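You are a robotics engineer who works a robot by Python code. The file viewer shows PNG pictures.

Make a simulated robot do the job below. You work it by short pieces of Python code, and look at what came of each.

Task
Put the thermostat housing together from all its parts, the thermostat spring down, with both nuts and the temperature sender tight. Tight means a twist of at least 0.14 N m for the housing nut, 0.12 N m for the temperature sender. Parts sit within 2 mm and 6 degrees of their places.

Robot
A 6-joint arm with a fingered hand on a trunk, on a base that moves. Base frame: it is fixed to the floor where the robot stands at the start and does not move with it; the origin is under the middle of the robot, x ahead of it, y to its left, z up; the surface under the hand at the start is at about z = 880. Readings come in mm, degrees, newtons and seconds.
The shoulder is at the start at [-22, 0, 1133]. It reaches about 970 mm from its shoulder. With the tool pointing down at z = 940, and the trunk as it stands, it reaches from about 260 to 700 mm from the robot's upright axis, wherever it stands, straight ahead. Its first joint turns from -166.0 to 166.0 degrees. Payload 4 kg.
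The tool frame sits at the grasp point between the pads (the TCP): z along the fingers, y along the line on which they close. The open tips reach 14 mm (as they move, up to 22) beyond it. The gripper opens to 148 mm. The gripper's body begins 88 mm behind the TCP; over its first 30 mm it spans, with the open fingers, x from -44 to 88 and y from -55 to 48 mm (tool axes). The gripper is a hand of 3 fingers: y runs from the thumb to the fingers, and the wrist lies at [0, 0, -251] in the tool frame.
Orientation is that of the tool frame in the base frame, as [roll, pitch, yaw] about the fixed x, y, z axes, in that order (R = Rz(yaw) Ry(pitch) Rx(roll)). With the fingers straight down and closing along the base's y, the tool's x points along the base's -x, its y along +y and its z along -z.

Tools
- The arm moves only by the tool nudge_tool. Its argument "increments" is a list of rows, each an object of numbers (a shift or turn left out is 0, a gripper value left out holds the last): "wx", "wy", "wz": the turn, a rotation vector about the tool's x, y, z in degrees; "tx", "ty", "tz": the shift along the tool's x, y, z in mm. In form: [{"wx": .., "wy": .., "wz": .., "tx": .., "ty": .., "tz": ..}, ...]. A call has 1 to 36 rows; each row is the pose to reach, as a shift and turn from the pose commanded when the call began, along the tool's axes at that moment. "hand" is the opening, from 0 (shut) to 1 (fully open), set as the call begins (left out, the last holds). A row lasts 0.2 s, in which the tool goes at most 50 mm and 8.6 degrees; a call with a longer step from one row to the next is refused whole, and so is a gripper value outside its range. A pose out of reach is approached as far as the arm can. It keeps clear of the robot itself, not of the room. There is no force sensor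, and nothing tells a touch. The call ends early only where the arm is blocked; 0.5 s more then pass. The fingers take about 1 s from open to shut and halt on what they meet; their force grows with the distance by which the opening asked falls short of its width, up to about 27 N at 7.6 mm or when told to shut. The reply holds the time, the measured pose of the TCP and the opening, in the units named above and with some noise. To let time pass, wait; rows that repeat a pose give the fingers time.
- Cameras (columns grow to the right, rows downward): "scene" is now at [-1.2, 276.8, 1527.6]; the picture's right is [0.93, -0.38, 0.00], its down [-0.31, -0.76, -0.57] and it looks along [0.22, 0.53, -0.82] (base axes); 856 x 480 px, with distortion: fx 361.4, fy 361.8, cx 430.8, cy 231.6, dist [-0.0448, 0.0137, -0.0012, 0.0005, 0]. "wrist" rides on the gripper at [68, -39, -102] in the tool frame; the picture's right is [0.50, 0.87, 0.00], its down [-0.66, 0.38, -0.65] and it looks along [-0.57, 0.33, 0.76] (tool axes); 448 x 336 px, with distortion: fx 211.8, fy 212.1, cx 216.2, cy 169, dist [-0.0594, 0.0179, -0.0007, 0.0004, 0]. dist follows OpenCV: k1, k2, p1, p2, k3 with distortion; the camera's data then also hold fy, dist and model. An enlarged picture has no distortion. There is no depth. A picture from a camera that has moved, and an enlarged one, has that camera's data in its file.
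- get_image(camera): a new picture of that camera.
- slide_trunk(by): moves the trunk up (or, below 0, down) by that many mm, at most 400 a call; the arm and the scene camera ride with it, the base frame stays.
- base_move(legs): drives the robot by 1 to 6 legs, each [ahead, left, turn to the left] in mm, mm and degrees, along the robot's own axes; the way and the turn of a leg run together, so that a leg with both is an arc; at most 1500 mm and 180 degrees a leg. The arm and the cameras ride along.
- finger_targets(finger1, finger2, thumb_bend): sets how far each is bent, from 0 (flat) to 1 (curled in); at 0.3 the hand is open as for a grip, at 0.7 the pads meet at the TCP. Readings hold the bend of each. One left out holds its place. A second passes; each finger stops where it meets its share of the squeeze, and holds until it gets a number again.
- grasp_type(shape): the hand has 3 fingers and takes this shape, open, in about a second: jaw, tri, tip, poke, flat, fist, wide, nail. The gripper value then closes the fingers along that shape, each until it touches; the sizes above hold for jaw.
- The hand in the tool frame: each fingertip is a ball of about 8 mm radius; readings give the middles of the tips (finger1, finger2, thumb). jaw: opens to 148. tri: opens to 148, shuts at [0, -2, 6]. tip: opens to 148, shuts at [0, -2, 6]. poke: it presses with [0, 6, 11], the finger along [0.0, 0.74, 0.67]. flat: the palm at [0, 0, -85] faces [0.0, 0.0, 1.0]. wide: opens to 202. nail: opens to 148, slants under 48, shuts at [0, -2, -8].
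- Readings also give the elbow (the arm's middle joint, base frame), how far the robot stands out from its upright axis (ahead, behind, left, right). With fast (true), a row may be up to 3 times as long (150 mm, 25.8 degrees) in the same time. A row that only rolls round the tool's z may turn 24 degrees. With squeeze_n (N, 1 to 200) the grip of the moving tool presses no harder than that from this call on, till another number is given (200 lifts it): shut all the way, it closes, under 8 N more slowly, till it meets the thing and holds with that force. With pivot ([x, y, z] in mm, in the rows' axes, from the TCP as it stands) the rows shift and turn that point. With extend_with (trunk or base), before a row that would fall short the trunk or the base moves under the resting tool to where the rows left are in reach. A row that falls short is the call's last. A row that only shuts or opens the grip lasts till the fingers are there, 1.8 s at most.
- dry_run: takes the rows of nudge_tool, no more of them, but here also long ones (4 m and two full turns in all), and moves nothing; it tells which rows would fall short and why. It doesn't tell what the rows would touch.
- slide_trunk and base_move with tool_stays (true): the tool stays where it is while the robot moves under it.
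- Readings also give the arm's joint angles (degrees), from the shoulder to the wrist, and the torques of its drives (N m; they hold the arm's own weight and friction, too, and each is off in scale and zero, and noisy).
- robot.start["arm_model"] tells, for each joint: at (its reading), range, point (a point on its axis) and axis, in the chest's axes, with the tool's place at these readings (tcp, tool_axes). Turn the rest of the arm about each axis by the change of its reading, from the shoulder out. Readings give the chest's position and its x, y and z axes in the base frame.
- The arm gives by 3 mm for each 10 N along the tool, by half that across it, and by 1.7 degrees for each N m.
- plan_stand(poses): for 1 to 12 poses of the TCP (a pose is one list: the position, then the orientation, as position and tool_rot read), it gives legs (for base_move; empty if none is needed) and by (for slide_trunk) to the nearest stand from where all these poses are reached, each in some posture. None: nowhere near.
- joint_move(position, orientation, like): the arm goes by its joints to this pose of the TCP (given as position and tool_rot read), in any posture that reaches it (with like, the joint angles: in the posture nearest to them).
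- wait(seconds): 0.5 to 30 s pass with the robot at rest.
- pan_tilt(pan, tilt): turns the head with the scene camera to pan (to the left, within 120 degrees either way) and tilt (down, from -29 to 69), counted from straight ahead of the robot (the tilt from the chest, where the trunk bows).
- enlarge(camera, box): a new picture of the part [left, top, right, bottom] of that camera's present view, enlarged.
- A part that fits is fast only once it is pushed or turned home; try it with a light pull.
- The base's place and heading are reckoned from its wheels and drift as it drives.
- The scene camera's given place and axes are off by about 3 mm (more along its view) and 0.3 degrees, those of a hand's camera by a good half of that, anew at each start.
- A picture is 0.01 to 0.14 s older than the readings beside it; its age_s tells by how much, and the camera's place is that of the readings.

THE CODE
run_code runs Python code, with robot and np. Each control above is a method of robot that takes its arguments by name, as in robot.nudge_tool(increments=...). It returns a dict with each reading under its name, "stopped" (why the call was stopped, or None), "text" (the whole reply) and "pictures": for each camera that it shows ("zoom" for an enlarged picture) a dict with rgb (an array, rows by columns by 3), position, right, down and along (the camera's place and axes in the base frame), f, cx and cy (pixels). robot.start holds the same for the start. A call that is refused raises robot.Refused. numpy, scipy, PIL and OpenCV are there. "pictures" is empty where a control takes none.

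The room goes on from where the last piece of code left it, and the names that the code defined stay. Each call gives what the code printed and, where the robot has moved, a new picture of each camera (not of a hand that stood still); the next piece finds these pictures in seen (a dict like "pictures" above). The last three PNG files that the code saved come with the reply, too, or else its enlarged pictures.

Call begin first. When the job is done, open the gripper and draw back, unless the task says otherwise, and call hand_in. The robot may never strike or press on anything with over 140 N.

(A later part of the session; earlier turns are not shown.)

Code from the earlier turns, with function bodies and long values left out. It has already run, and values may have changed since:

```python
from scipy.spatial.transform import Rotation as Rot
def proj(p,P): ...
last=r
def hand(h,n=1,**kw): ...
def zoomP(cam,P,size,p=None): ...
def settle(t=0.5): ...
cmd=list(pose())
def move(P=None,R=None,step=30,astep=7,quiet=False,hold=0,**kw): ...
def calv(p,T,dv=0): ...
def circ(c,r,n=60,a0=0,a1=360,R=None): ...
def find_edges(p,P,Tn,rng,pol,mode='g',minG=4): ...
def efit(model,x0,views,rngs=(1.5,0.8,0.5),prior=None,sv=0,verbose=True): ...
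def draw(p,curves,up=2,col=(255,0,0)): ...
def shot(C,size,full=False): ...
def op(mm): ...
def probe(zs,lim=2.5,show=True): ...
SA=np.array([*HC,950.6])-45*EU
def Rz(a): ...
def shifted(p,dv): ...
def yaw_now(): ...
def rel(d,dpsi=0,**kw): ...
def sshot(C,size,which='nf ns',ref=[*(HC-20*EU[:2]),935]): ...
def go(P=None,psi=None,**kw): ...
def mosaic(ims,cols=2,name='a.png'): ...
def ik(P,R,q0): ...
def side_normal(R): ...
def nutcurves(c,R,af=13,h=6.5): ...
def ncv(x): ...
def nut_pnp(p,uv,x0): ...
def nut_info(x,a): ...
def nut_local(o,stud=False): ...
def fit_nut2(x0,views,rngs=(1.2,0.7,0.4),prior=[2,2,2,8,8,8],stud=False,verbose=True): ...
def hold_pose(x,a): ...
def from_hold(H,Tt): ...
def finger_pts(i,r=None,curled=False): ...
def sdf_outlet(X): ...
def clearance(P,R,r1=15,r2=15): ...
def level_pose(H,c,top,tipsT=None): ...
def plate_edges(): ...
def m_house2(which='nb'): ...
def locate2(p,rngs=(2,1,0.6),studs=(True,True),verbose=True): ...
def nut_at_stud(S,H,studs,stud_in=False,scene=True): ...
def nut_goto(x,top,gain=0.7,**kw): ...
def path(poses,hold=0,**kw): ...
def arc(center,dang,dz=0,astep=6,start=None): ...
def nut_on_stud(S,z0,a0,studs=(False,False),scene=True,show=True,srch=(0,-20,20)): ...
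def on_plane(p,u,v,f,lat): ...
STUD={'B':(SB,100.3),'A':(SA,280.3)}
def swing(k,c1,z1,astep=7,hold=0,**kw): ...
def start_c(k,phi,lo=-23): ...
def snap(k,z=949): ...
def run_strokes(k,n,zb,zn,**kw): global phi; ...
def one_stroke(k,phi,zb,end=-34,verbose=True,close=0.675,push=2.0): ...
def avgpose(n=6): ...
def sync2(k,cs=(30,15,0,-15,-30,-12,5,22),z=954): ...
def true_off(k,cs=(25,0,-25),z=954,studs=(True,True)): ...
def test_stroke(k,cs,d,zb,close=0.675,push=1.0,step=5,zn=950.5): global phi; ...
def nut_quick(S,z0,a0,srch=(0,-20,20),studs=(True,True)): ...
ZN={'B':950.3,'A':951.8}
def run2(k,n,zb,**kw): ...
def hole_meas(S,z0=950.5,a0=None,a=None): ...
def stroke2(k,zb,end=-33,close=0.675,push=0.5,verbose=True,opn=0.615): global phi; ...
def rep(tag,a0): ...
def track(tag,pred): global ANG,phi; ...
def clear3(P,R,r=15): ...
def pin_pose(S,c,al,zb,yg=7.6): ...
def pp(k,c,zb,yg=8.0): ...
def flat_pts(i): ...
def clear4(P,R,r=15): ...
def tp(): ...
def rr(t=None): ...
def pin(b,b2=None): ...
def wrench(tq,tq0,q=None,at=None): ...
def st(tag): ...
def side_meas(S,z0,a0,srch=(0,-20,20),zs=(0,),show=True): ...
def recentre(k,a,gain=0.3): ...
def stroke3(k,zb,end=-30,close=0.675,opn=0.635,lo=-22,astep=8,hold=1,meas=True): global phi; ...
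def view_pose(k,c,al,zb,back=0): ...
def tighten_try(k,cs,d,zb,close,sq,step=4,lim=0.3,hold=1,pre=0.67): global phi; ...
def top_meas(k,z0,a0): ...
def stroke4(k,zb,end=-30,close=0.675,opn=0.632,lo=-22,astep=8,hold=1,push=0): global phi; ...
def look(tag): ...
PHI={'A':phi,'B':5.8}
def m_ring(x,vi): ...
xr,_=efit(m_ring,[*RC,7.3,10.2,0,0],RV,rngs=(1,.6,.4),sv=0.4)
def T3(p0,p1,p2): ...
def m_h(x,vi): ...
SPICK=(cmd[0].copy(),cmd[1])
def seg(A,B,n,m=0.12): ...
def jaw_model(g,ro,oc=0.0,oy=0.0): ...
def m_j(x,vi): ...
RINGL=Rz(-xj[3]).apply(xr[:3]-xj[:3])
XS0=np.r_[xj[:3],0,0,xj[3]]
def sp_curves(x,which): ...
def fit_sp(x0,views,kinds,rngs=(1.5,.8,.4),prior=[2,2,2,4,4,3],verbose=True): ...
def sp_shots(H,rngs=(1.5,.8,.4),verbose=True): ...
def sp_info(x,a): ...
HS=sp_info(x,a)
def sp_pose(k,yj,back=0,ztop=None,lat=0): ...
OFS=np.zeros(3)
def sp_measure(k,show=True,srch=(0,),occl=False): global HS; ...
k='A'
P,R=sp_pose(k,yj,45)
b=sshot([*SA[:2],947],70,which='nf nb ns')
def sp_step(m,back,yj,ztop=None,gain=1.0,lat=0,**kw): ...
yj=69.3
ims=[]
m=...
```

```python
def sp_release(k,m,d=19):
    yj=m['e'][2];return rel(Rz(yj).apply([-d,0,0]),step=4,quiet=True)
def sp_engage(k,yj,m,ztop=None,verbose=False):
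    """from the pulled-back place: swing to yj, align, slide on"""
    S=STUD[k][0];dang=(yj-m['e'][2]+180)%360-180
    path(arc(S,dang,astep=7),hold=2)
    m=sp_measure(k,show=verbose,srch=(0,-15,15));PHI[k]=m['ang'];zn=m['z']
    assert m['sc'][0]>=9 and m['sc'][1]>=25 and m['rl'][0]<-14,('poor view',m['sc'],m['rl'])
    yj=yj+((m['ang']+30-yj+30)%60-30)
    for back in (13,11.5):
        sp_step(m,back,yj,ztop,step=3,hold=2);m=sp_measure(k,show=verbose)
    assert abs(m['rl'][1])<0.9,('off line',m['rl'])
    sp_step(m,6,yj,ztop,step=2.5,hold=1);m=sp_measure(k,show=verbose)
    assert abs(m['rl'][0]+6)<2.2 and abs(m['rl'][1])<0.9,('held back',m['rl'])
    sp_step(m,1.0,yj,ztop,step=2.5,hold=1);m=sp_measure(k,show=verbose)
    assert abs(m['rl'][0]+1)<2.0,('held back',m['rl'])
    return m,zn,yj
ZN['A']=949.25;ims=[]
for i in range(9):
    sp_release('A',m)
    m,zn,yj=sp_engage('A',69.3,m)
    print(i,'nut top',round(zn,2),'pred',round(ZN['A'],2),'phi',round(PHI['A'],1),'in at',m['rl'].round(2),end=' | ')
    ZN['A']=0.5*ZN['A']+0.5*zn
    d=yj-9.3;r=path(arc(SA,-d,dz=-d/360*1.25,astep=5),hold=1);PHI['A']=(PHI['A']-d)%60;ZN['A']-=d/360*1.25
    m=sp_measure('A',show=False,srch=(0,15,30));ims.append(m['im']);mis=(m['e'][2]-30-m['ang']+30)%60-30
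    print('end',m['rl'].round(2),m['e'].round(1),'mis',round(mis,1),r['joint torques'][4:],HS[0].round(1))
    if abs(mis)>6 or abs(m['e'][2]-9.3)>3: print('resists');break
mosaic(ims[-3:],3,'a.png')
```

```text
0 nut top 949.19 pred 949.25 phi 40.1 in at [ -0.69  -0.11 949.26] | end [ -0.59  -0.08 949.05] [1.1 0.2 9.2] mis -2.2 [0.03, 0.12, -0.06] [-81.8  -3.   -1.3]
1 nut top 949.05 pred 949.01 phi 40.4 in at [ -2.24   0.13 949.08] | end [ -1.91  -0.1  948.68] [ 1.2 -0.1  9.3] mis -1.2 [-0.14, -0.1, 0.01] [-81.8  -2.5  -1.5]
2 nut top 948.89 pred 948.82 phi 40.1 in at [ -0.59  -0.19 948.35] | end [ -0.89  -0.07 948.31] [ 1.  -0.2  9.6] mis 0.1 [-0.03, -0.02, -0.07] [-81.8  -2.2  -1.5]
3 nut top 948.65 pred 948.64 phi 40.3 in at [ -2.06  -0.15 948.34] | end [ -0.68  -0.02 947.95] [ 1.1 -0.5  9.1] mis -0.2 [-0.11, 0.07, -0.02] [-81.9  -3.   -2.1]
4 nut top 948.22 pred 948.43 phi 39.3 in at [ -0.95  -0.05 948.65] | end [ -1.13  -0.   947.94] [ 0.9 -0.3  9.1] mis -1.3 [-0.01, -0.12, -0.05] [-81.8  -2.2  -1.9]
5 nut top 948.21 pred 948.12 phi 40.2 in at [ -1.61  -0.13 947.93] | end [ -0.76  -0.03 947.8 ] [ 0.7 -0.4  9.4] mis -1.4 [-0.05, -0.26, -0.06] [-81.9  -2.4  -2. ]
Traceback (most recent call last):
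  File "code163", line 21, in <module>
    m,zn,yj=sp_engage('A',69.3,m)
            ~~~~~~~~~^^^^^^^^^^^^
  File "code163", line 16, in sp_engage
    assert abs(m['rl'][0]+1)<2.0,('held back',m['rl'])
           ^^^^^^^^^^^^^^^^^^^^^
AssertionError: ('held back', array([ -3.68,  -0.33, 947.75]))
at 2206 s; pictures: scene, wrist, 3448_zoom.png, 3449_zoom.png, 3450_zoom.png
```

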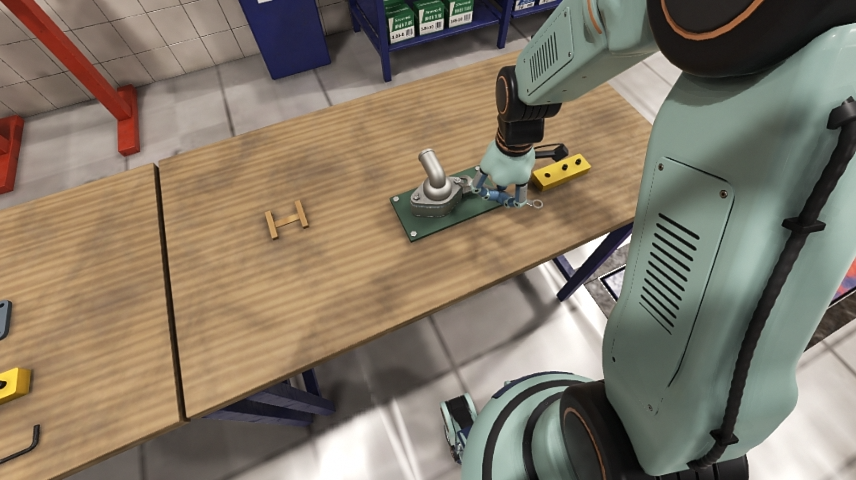

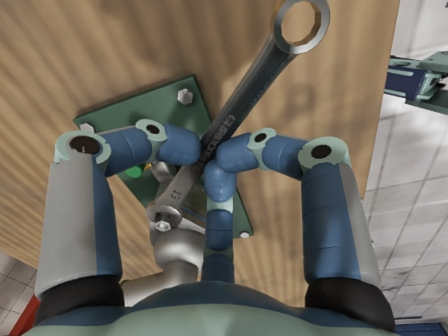

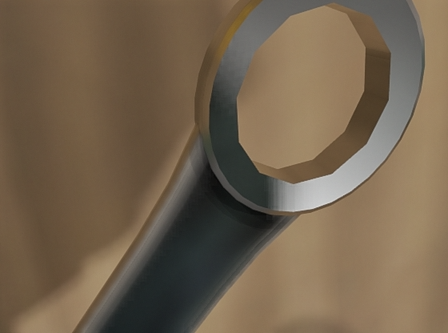

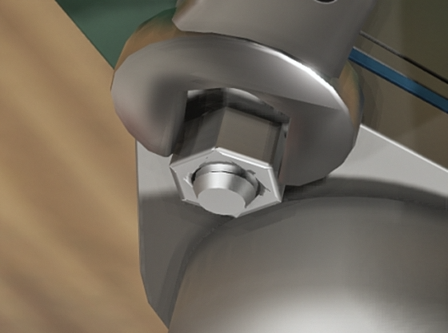

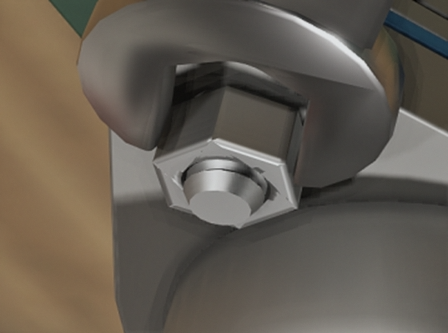

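```python
print(last['joint torques'],last['fingertips'],last['opening'])
rel(Rz(69.3).apply([-18,0,0]),step=3,quiet=True,hold=2);settle()
def sp_reacquire():
    global HS
    x0=from_hold(HS,cmd);a=shot(x0[:3],56);x0=from_hold(HS,a['T']);R0=Rot.from_rotvec(x0[3:],degrees=True)
    rc=x0[:3]+R0.apply(RINGL);b=calv(zoomP('wrist',rc,56,a['full']),a['T']);return a,b,x0
a,b,x0=sp_reacquire()
mosaic([draw(a,sp_curves(x0,'j')),draw(b,sp_curves(x0,'r'))],2,'a.png');print(last['fingertips'],last['opening'])
```

```text
[-3.7, -14.64, -0.01, -6.89, 1.2, -1.14, -0.17] [[7.0, 5.6, -7.9], [-4.3, 5.9, -7.3], [0.3, -16.9, -7.6]] 8.9
[[6.5, 2.9, -9.8], [-5.1, 3.5, -10.5], [-0.7, -18.6, -7.2]] 7.7
at 2208 s; pictures: scene, wrist, a.png
```

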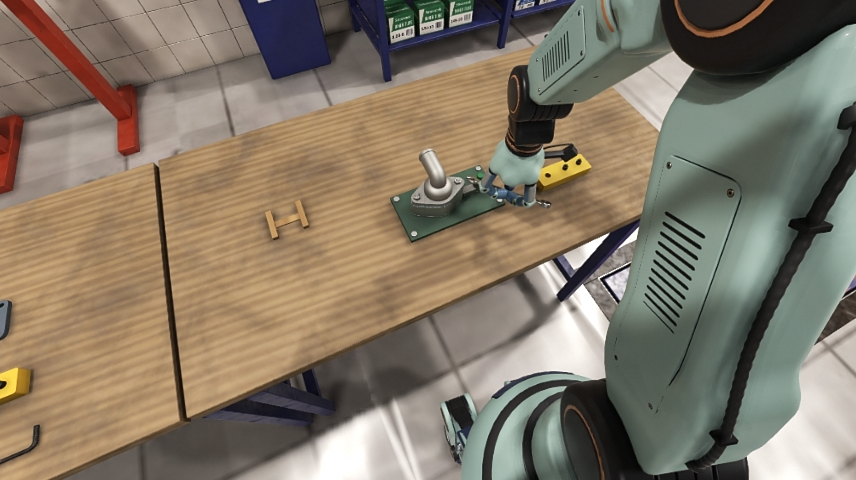

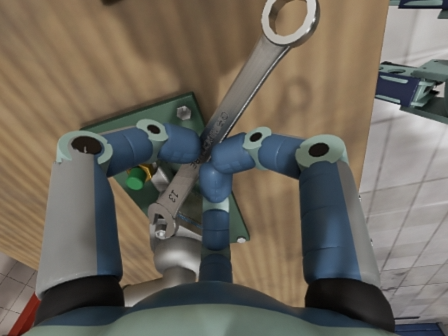

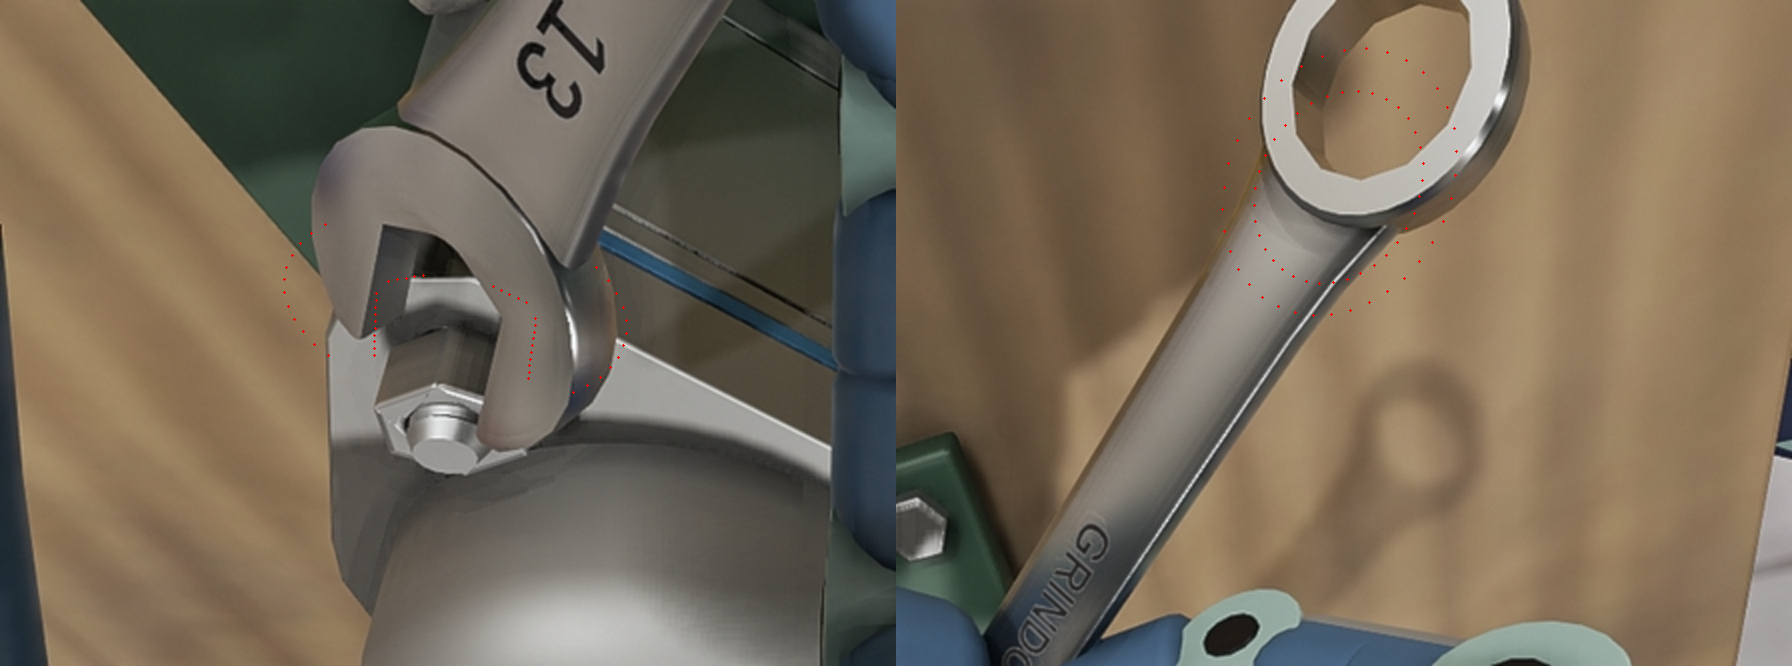

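```python
rel(Rz(69.3).apply([-25,0,0])+[0,0,4],step=3,quiet=True,hold=1);print(last['fingertips'],last['opening'],cmd[0],yaw_now())
i1=draw(shot(cmd[0]+cmd[1].apply([-78,-3,-2]),56),[])
go([330,340,945],205,step=8,astep=3,quiet=True);print(last['fingertips'],last['opening'])
go([480,350,935],194.4,step=10,astep=3,quiet=True)
go([575,400,925],194.4,step=10,quiet=True)
go([606,494,910],194.4,step=10,quiet=True,hold=2);print(last['fingertips'],last['opening'])
a,b,x0=sp_reacquire()
mosaic([i1,draw(a,sp_curves(x0,'j')),draw(b,sp_curves(x0,'r'))],3,'a.png')
```

```text
[[6.5, 2.9, -9.8], [-5.1, 3.5, -10.5], [-0.7, -18.6, -7.2]] 7.7 [310.24 375.61 950.06] 232.47011274851502
[[6.5, 2.9, -9.8], [-5.1, 3.5, -10.5], [-0.7, -18.6, -7.2]] 7.6
[[6.1, 1.5, -9.8], [-5.1, 3.5, -10.5], [-0.7, -18.6, -7.2]] 7.2
at 2222 s; pictures: scene, wrist, a.png
```

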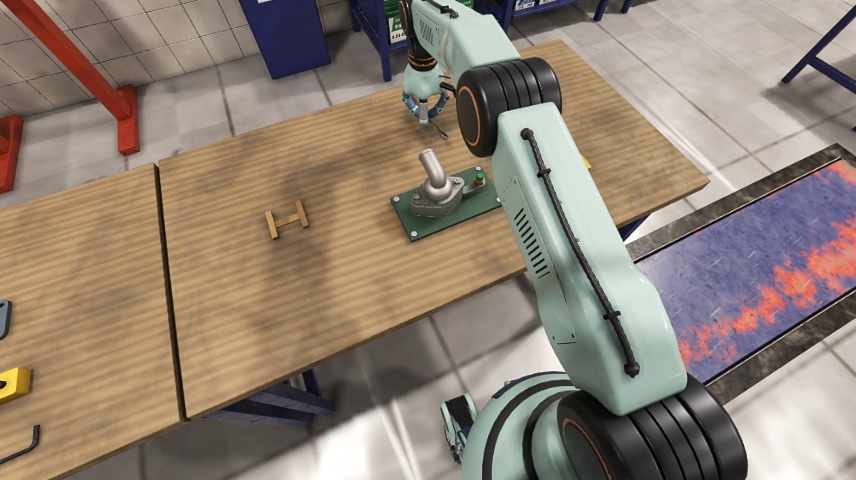

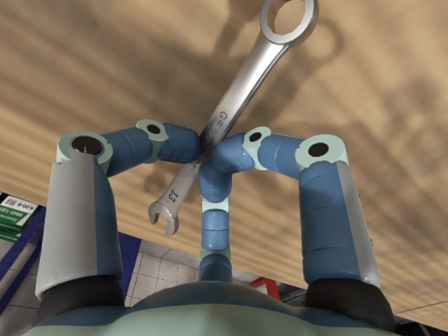

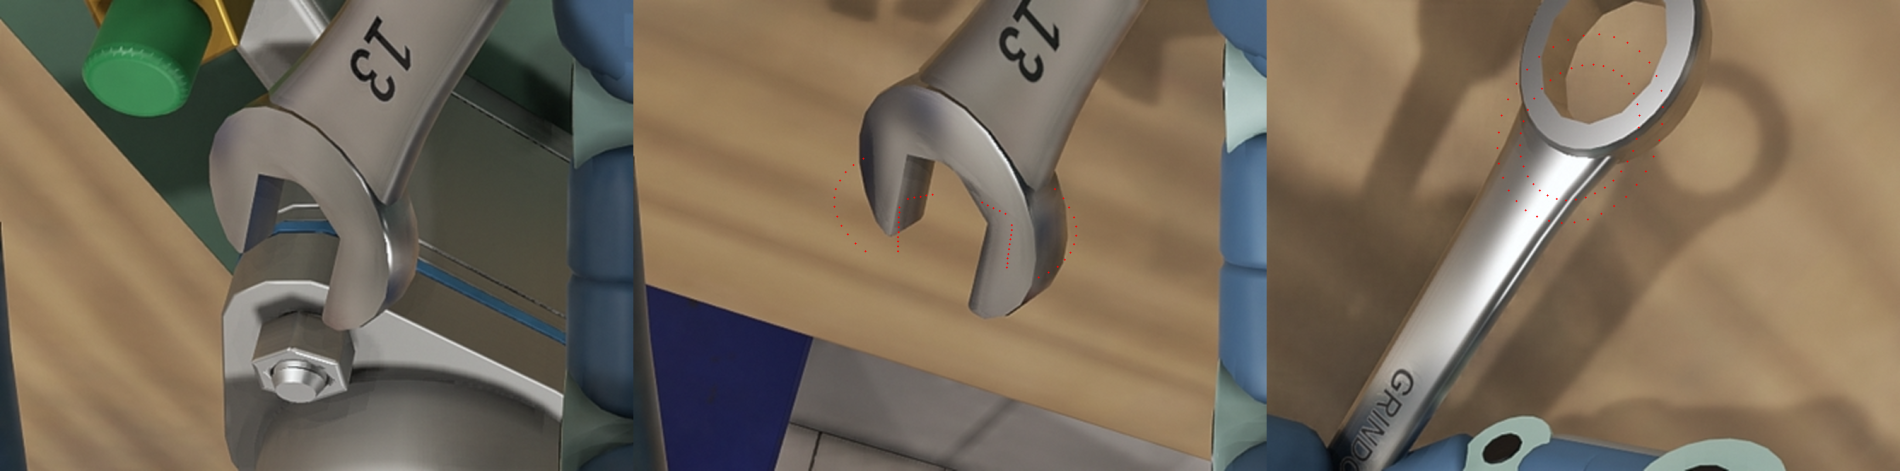

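```python
go([609,496,897],194.4,step=5,quiet=True,hold=1)
o=probe(np.arange(894,882.5,-1.2),lim=1.5)
i1=draw(shot(cmd[0]+cmd[1].apply([-76,-3,-2]),56),[]);print(last['fingertips'])
mosaic([i1],1,'a.png')
```

```text
894.0 [608.0, 496.0, 893.9] -0.1 [-25.37  -6.27  -0.12  -0.01] [ -9.8 -10.5  -7.2] 7.2
892.8 [608.2, 496.5, 892.1] -0.7 [-25.62  -6.72  -0.09   0.01] [ -9.8 -10.5  -7.2] 7.2
891.6 [608.2, 496.5, 891.7] 0.1 [-25.1   -6.68  -0.14  -0.01] [ -9.8 -10.5  -7.2] 7.2
890.4 [609.6, 495.2, 891.5] 1.1 [-25.81  -6.68  -0.04  -0.01] [ -9.8 -10.5  -7.2] 7.2
889.2 [609.8, 496.6, 889.9] 0.7 [-25.55  -6.72  -0.08  -0.02] [ -9.8 -10.5  -7.2] 7.2
888.0 [609.5, 498.1, 888.5] 0.5 [-25.91  -6.4   -0.15  -0.01] [ -9.8 -10.5  -7.2] 7.2
886.8 [609.6, 498.1, 888.2] 1.4 [-24.74  -5.75  -0.1    0.  ] [ -9.8 -10.5  -7.2] 7.2
885.6 [609.6, 498.1, 888.1] 2.5 [-23.51  -5.58   0.05   0.02] [ -9.4 -10.5  -7.2] 7.2
[[6.1, 3.4, -9.4], [-5.1, 3.5, -10.5], [-0.7, -18.6, -7.2]]
at 2228 s; pictures: scene, wrist, a.png
```

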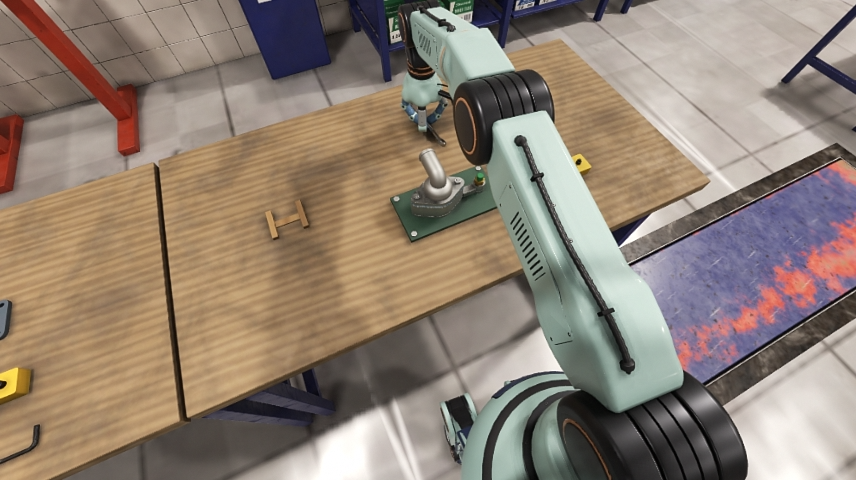

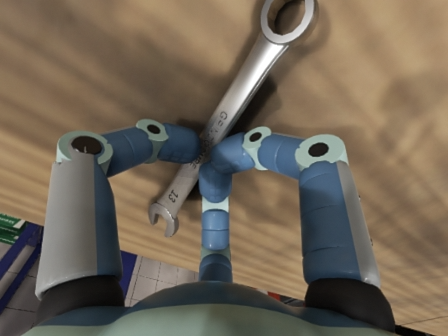

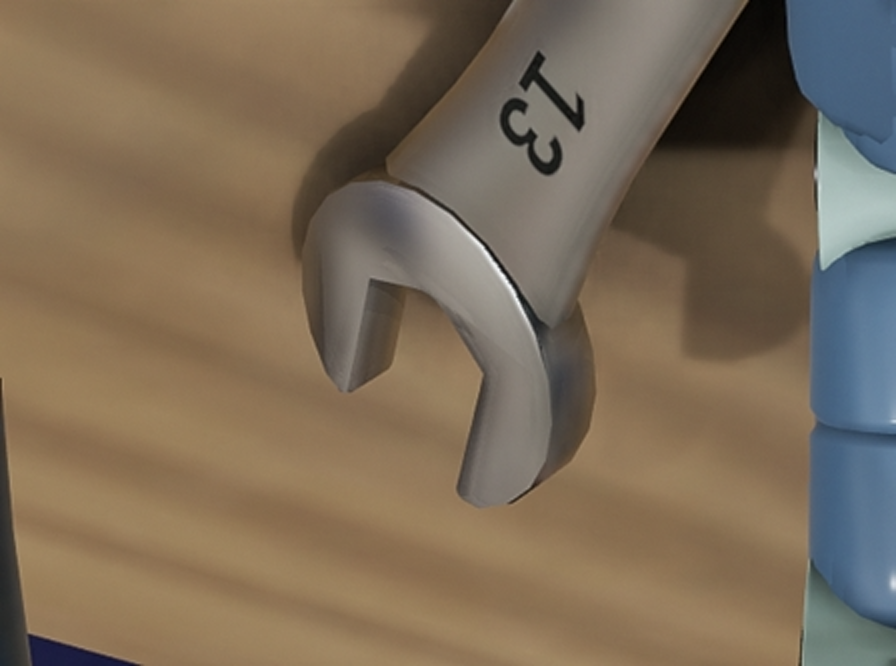

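```python
move([609,496,887.3],None,quiet=True)
hand(op(16),6,squeeze_n=5);print(last['fingertips']);hand(op(26),6);hand(op(42),6)
rel([0,0,30],step=8,quiet=True,hold=2);settle()
x0=XS0.copy();x0[:3]+=[-12,-3,0]
a=shot(x0[:3],70);b=calv(zoomP('wrist',xr[:3]+[-12,-3,0],50,a['full']),a['T'])
mosaic([draw(a,sp_curves(x0,'j')),draw(b,sp_curves(x0,'r'))],2,'a.png')
```

```text
[[14.3, 8.5, -8.2], [-14.1, 7.8, -8.0], [0.0, -16.5, -8.8]]
at 2235 s; pictures: scene, wrist, a.png
```

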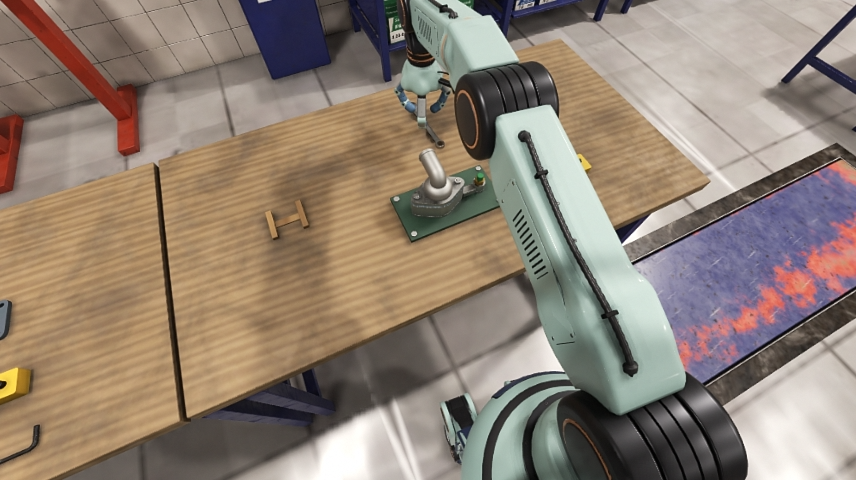

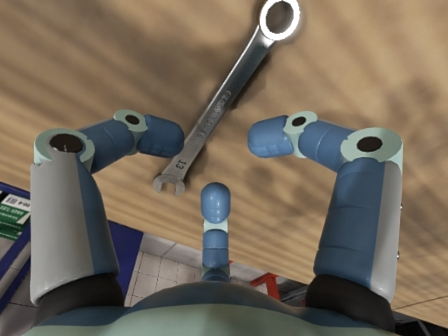

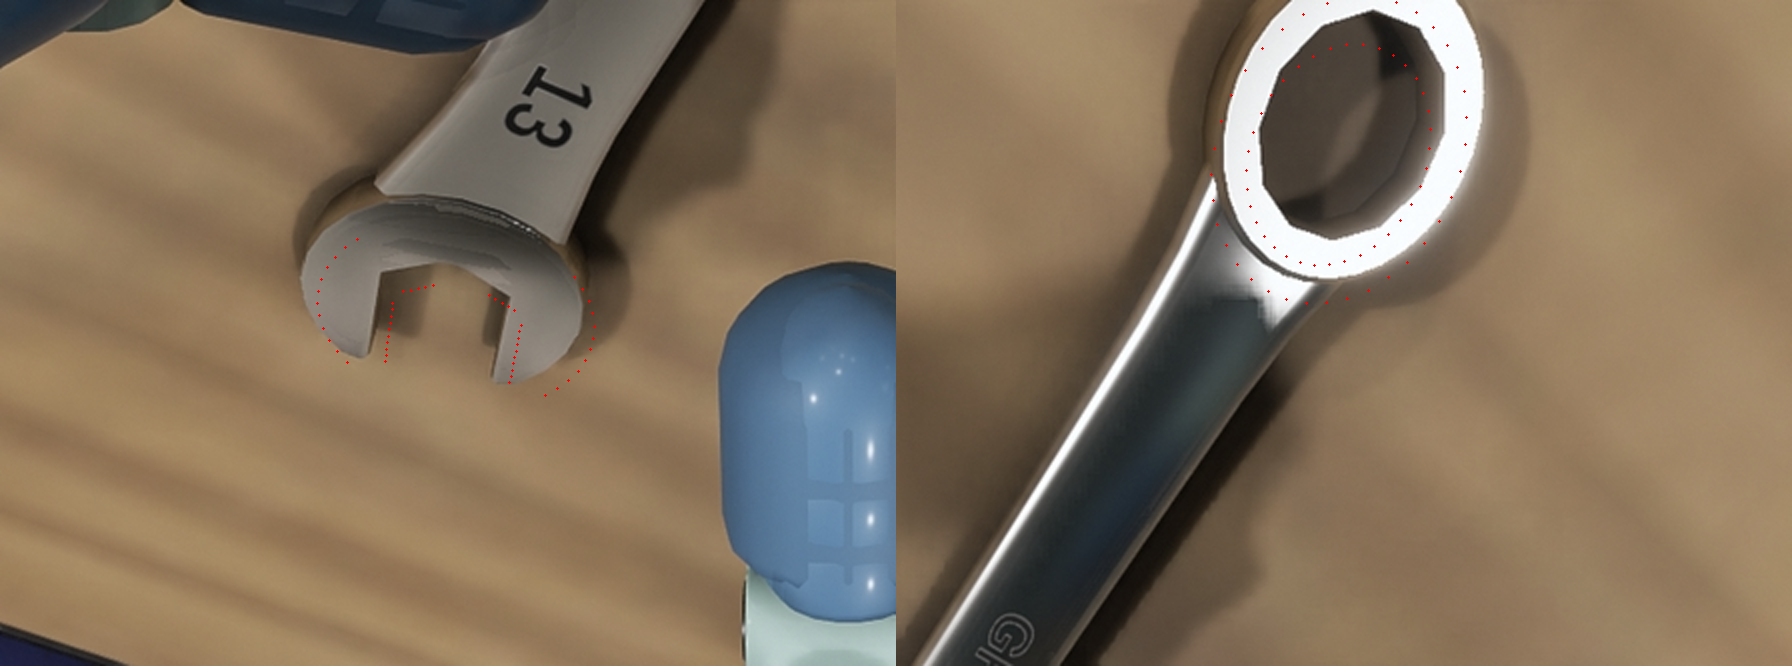

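```python
def sp_on_bench(x0):
    a=shot(x0[:3],50);rc=x0[:3]+Rot.from_rotvec(x0[3:],degrees=True).apply(RINGL);b=calv(zoomP('wrist',rc,40,a['full']),a['T'])
    x=fit_sp(x0,[a,b],'jr',rngs=(3,2,1,.5),prior=[3,3,.1,.1,.1,3]);return x,a,b
x0[:3]+=[-3,-2.2,0];go([596,492,910],194.4,quiet=True,hold=2)
xs_,a,b=sp_on_bench(x0);print(xs_);ims=[draw(a,sp_curves(xs_,'j')),draw(b,sp_curves(xs_,'r'))]
def sp_grasp(xs_,sq=8):
    global HS,SPICK
    Rj=Rot.from_rotvec(xs_[3:],degrees=True);rc=xs_[:3]+Rj.apply(RINGL);e=xs_[:3]-rc;e[2]=0;e/=np.linalg.norm(e);n=np.array([-e[1],e[0],0]);psi=np.degrees(np.arctan2(e[1],e[0]))+180
    G=rc+e*71+n*5.6;hand(op(38),4,squeeze_n=sq)
    go([*G[:2],892],psi,step=10,quiet=True,hold=1)
    o=probe([884,882,881.2,880.4,879.6,878.8,878],lim=0.9);rel([0,0,0.5],quiet=True,hold=1)
    SPICK=(cmd[0].copy(),cmd[1])
    r=hand(0,10,squeeze_n=sq);print(r['opening'],r['fingertips'])
    rel([0,0,10],step=3,hold=2,quiet=True);settle()
    HS=(SPICK[1].inv().apply(xs_[:3]-SPICK[0]),SPICK[1].inv()*Rj)
    for rg in ((4,2,1,.5),(2.5,1.2,.7,.4)):
        x,a,b=sp_shots(HS,rngs=rg);HS=sp_info(x,a)
    return [draw(a,sp_curves(x,'j')),draw(b,sp_curves(x,'r'))]
mosaic(ims,2,'a.png')
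```

```text
fit [683.7  509.39 884.62  -0.01   0.07  -0.68] n 120 med mm 0.04
[683.7  509.39 884.62   0.01   0.07  29.5 ]
at 2236 s; pictures: scene, wrist, a.png
```

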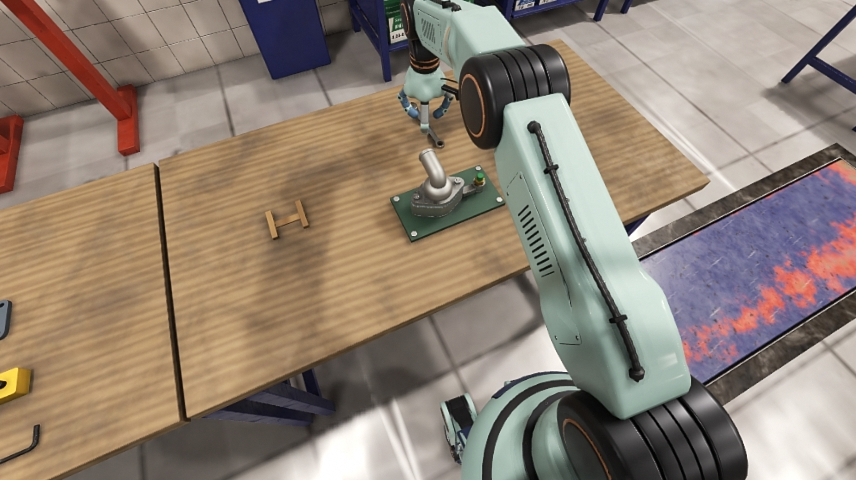

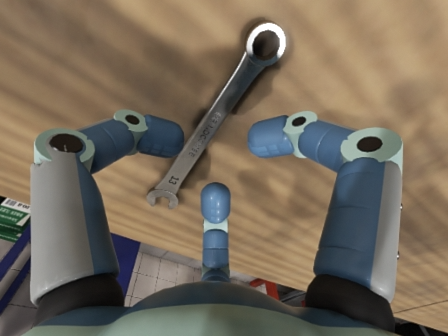

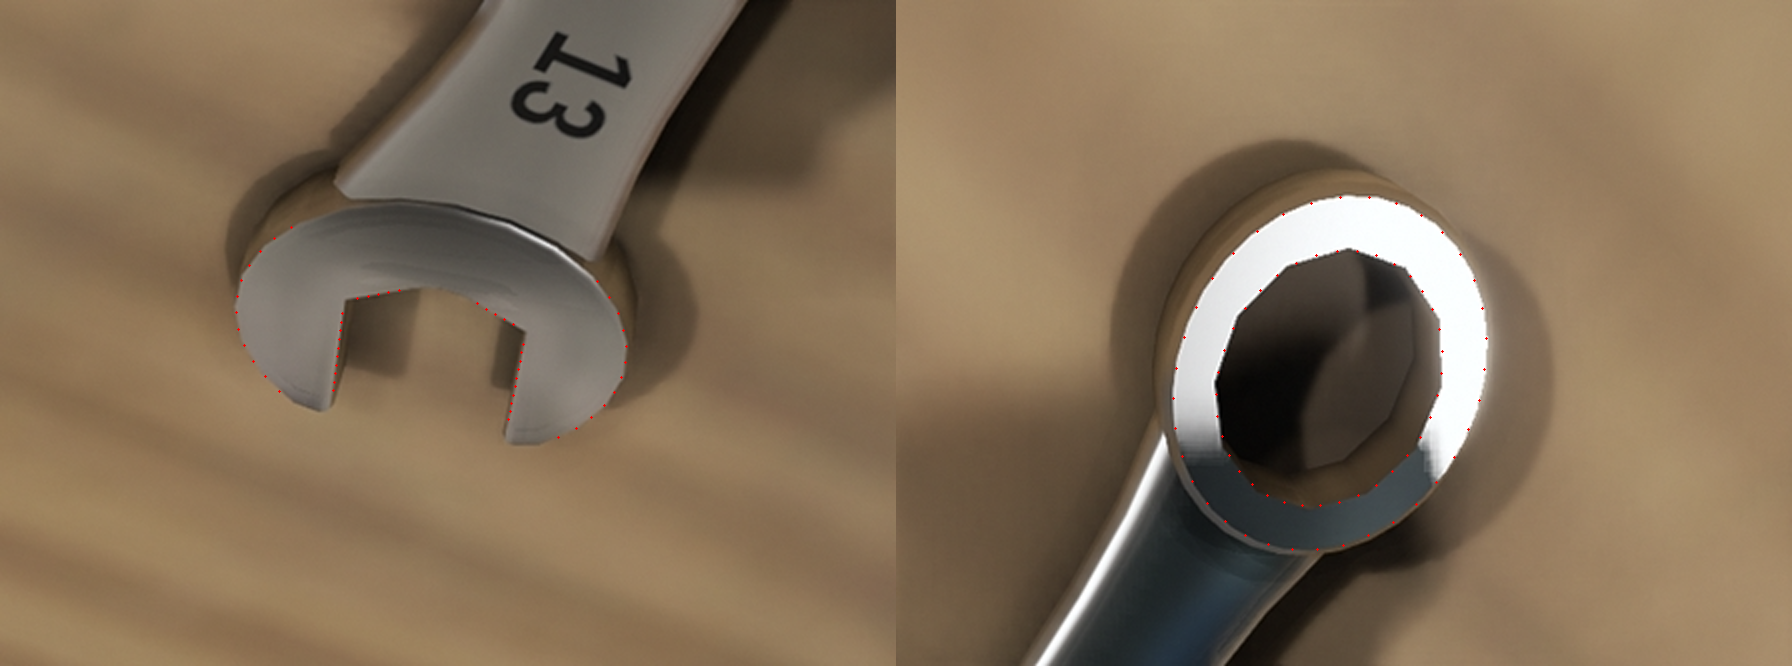

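```python
ims=sp_grasp(xs_,sq=10);print(last['fingertips'],last['opening']);mosaic(ims,2,'a.png')
```

```text
884 [605.9, 496.1, 884.1] 0.1 [-25.26  -6.43  -0.03  -0.04] [-7.7 -8.3 -7.6] 38.5
882 [605.6, 496.8, 881.8] -0.2 [-24.51  -6.3   -0.15  -0.03] [-7.7 -8.3 -7.6] 38.5
881.2 [605.7, 495.5, 881.1] -0.1 [-24.98  -6.32  -0.12  -0.05] [-7.7 -8.3 -7.6] 38.5
880.4 [604.7, 496.4, 881.3] 0.9 [-24.63  -6.22  -0.03  -0.06] [-7.7 -8.3 -7.6] 38.5
879.6 [604.8, 496.2, 881.0] 1.4 [-23.56  -5.94  -0.05  -0.04] [-7.7 -8.3 -7.6] 38.5
9.9 [[7.0, 5.3, -8.0], [-6.5, 5.1, -7.6], [0.3, -19.4, -8.2]]
fit [684.21 508.22 892.65   3.61   0.53  -0.28] n 119 med mm 0.026
jaw [684.21 508.22 892.65] rpy [ 3.5 -1.2 29.3] | in tool [-79.53  -7.17  -2.99] [   3.4   -1.2 -164.9]
fit [684.2  508.23 892.68   0.2    0.    -0.01] n 119 med mm 0.03
jaw [684.2  508.23 892.68] rpy [ 3.7 -1.3 29.3] | in tool [-79.52  -7.15  -3.02] [   3.6   -1.3 -164.9]
[[7.0, 5.3, -8.0], [-6.6, 3.4, -7.4], [0.3, -19.4, -8.2]] 8.4
at 2245 s; pictures: scene, wrist, a.png
```

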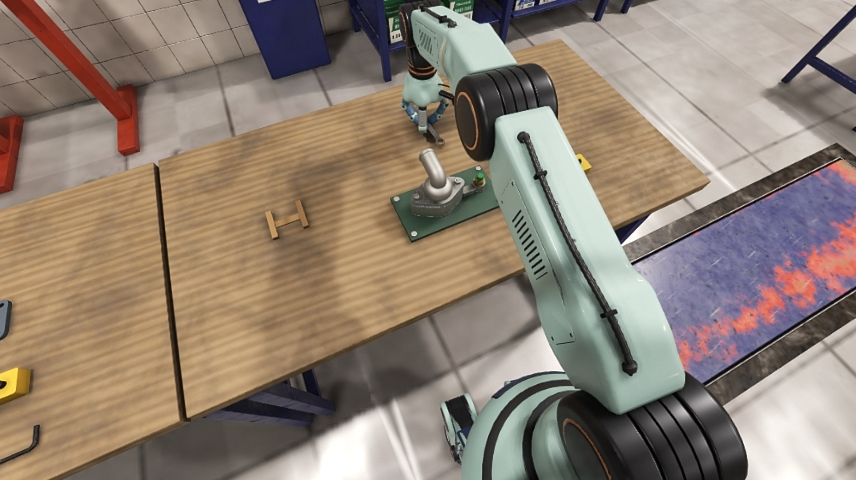

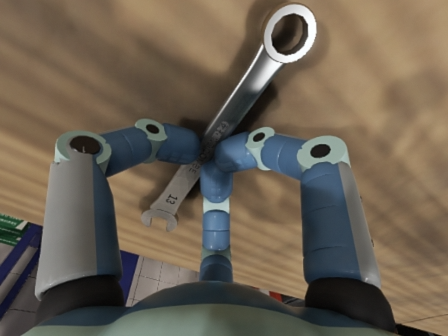

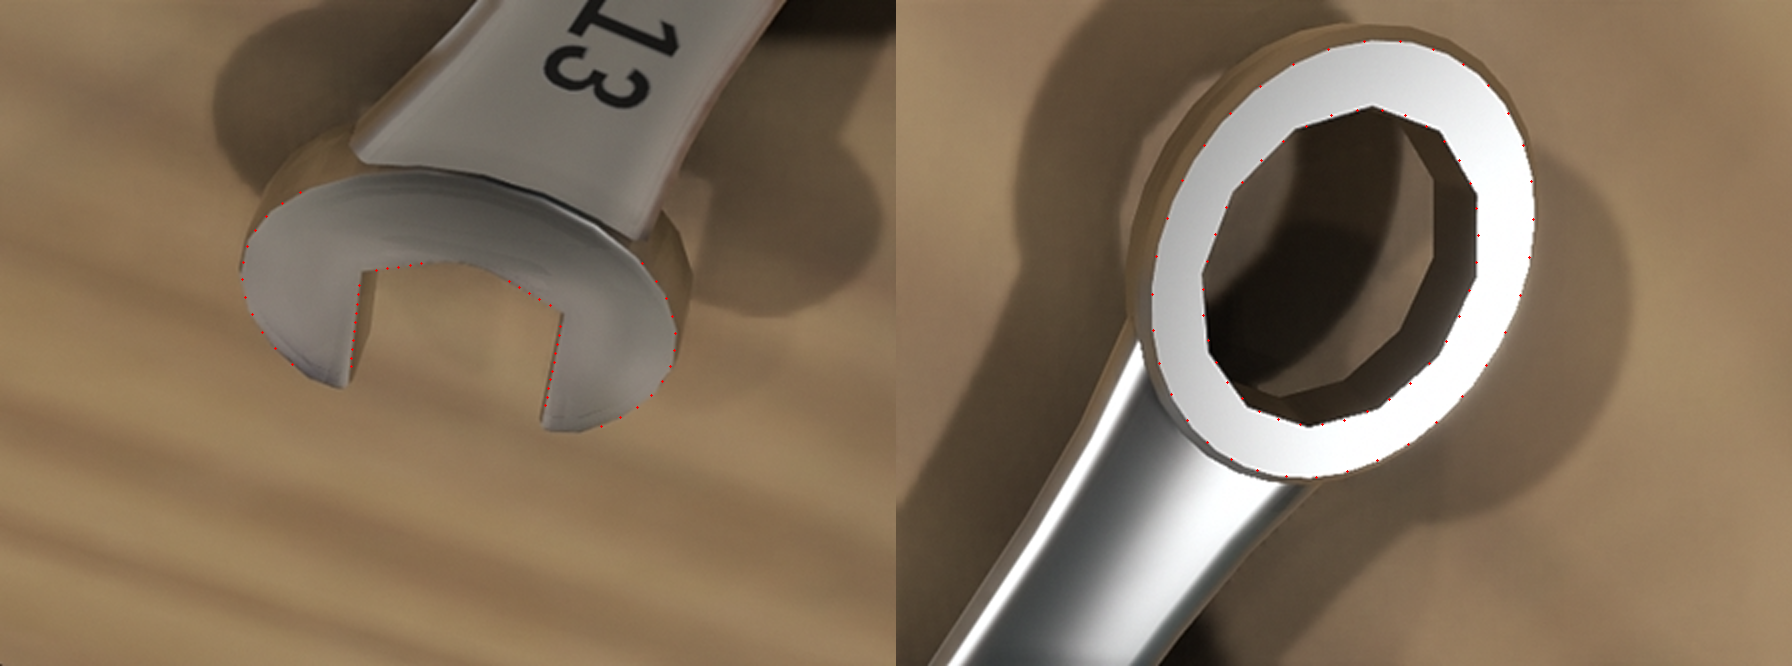

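```python
import inspect
k='A'
rel([-20,0,25],step=10,quiet=True)
go([540,470,1040],step=25)
P,R=sp_pose('A',60,45);print(P,R.as_euler('xyz',degrees=True))
move([P[0],P[1],1040],R,step=25)
settle()
x,a,b=sp_shots(HS,rngs=(2.5,1.2,.7,.4));H=sp_info(x,a)
mosaic([draw(a,sp_curves(x,'j')),draw(b,sp_curves(x,'r'))])
```

```text
t 2248.1 pos [540.1, 469.1, 1039.4] rot [179.9, 0.0, -165.8] err [ 0.1 -0.9 -0.6] [0.1  0.02 0.11] open 8.3 stop None []
[294.74 390.33 944.64] [-176.17   -0.35 -135.15]
t 2250.7 pos [294.6, 391.2, 1040.8] rot [-176.1, -0.3, -135.2] err [-0.14  0.87  0.8 ] [-0.02 -0.08 -0.05] open 8.3 stop None []
fit [ 356.98  441.48 1042.83    1.16    0.89   -0.07] n 112 med mm 0.043
jaw [ 356.98  441.48 1042.83] rpy [ 1.3 -0.6 59.8] | in tool [-79.6   -7.51  -3.26] [   5.    -1.9 -165. ]
at 2251 s; pictures: scene, wrist, a.png
```

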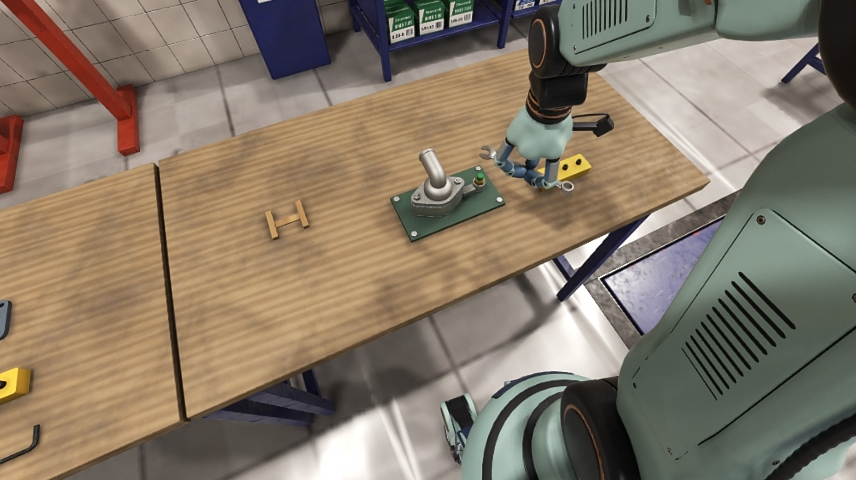

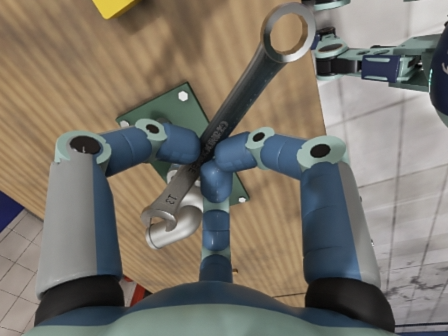

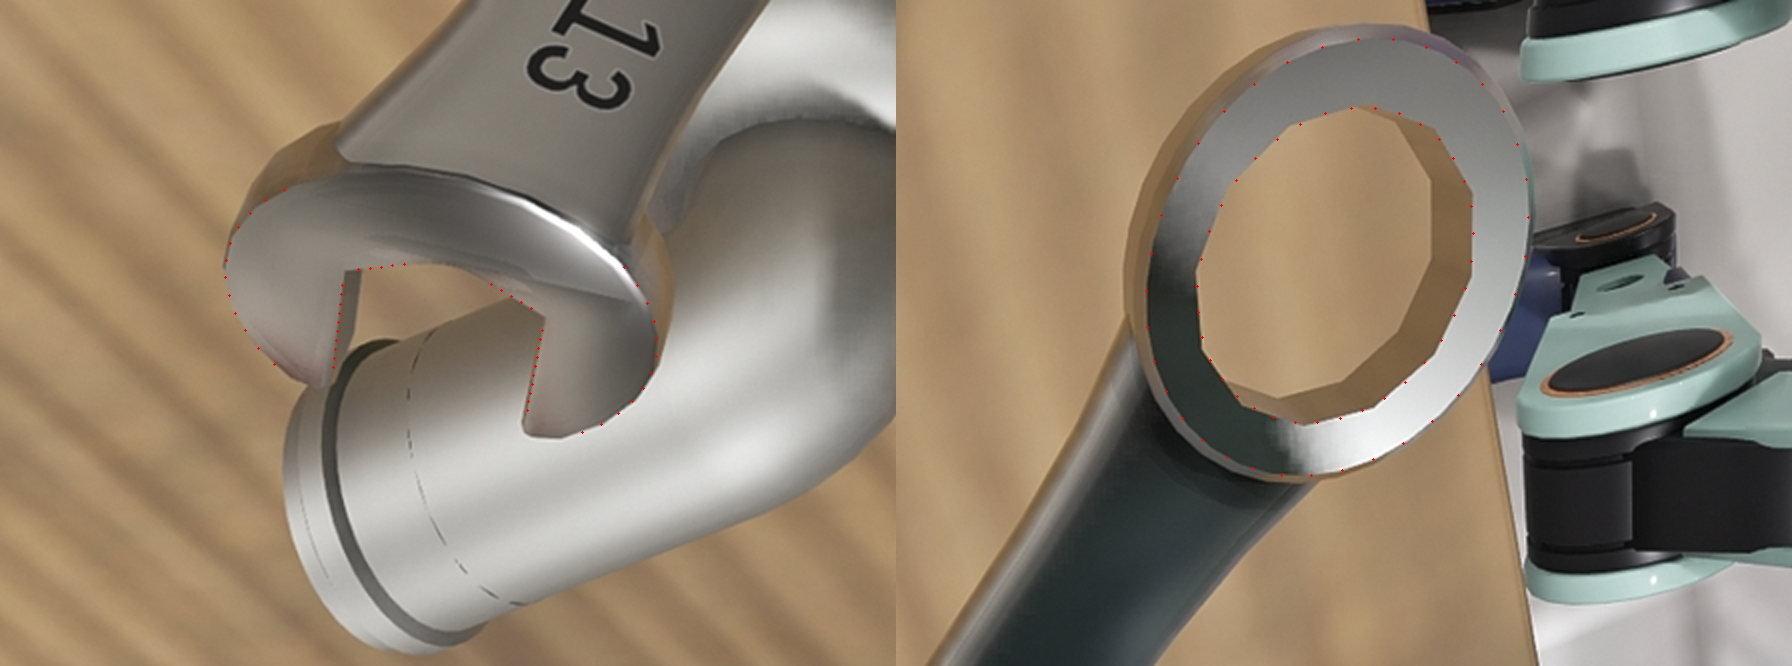

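```python
HS=H
P,R=sp_pose('A',60,45);move(P+[0,0,15],R,step=15,quiet=True);move(P,R,step=5,quiet=True)
P,R=sp_pose('A',60,26);move(P,R,step=5,hold=2);settle()
m=sp_measure('A',srch=(0,-15,15,30));m2=sp_measure('A',srch=(0,-15,15,30))
mosaic([m['im'],m2['im']])
```

```text
t 2255.3 pos [305.3, 406.7, 943.9] rot [-174.5, -0.5, -135.2] err [ 1.25 -0.13 -0.56] [-0.13 -0.18 -0.1 ] open 8.3 stop None []
jaw along,lat,z [-24.72  -0.78 947.37] rpy [ 0.3 -0.2 59.8] | nut 53.4 948.03 mis -23.7 sc 22 40 dv [0.2  1.18 0.35] hold [-79.6  -7.7  -3.3]
jaw along,lat,z [-24.73  -0.76 947.37] rpy [ 0.3 -0.2 59.8] | nut 53.3 948.02 mis -23.5 sc 21 40 dv [0.2  1.18 0.35] hold [-79.6  -7.7  -3.3]
at 2256 s; pictures: scene, wrist, a.png
```

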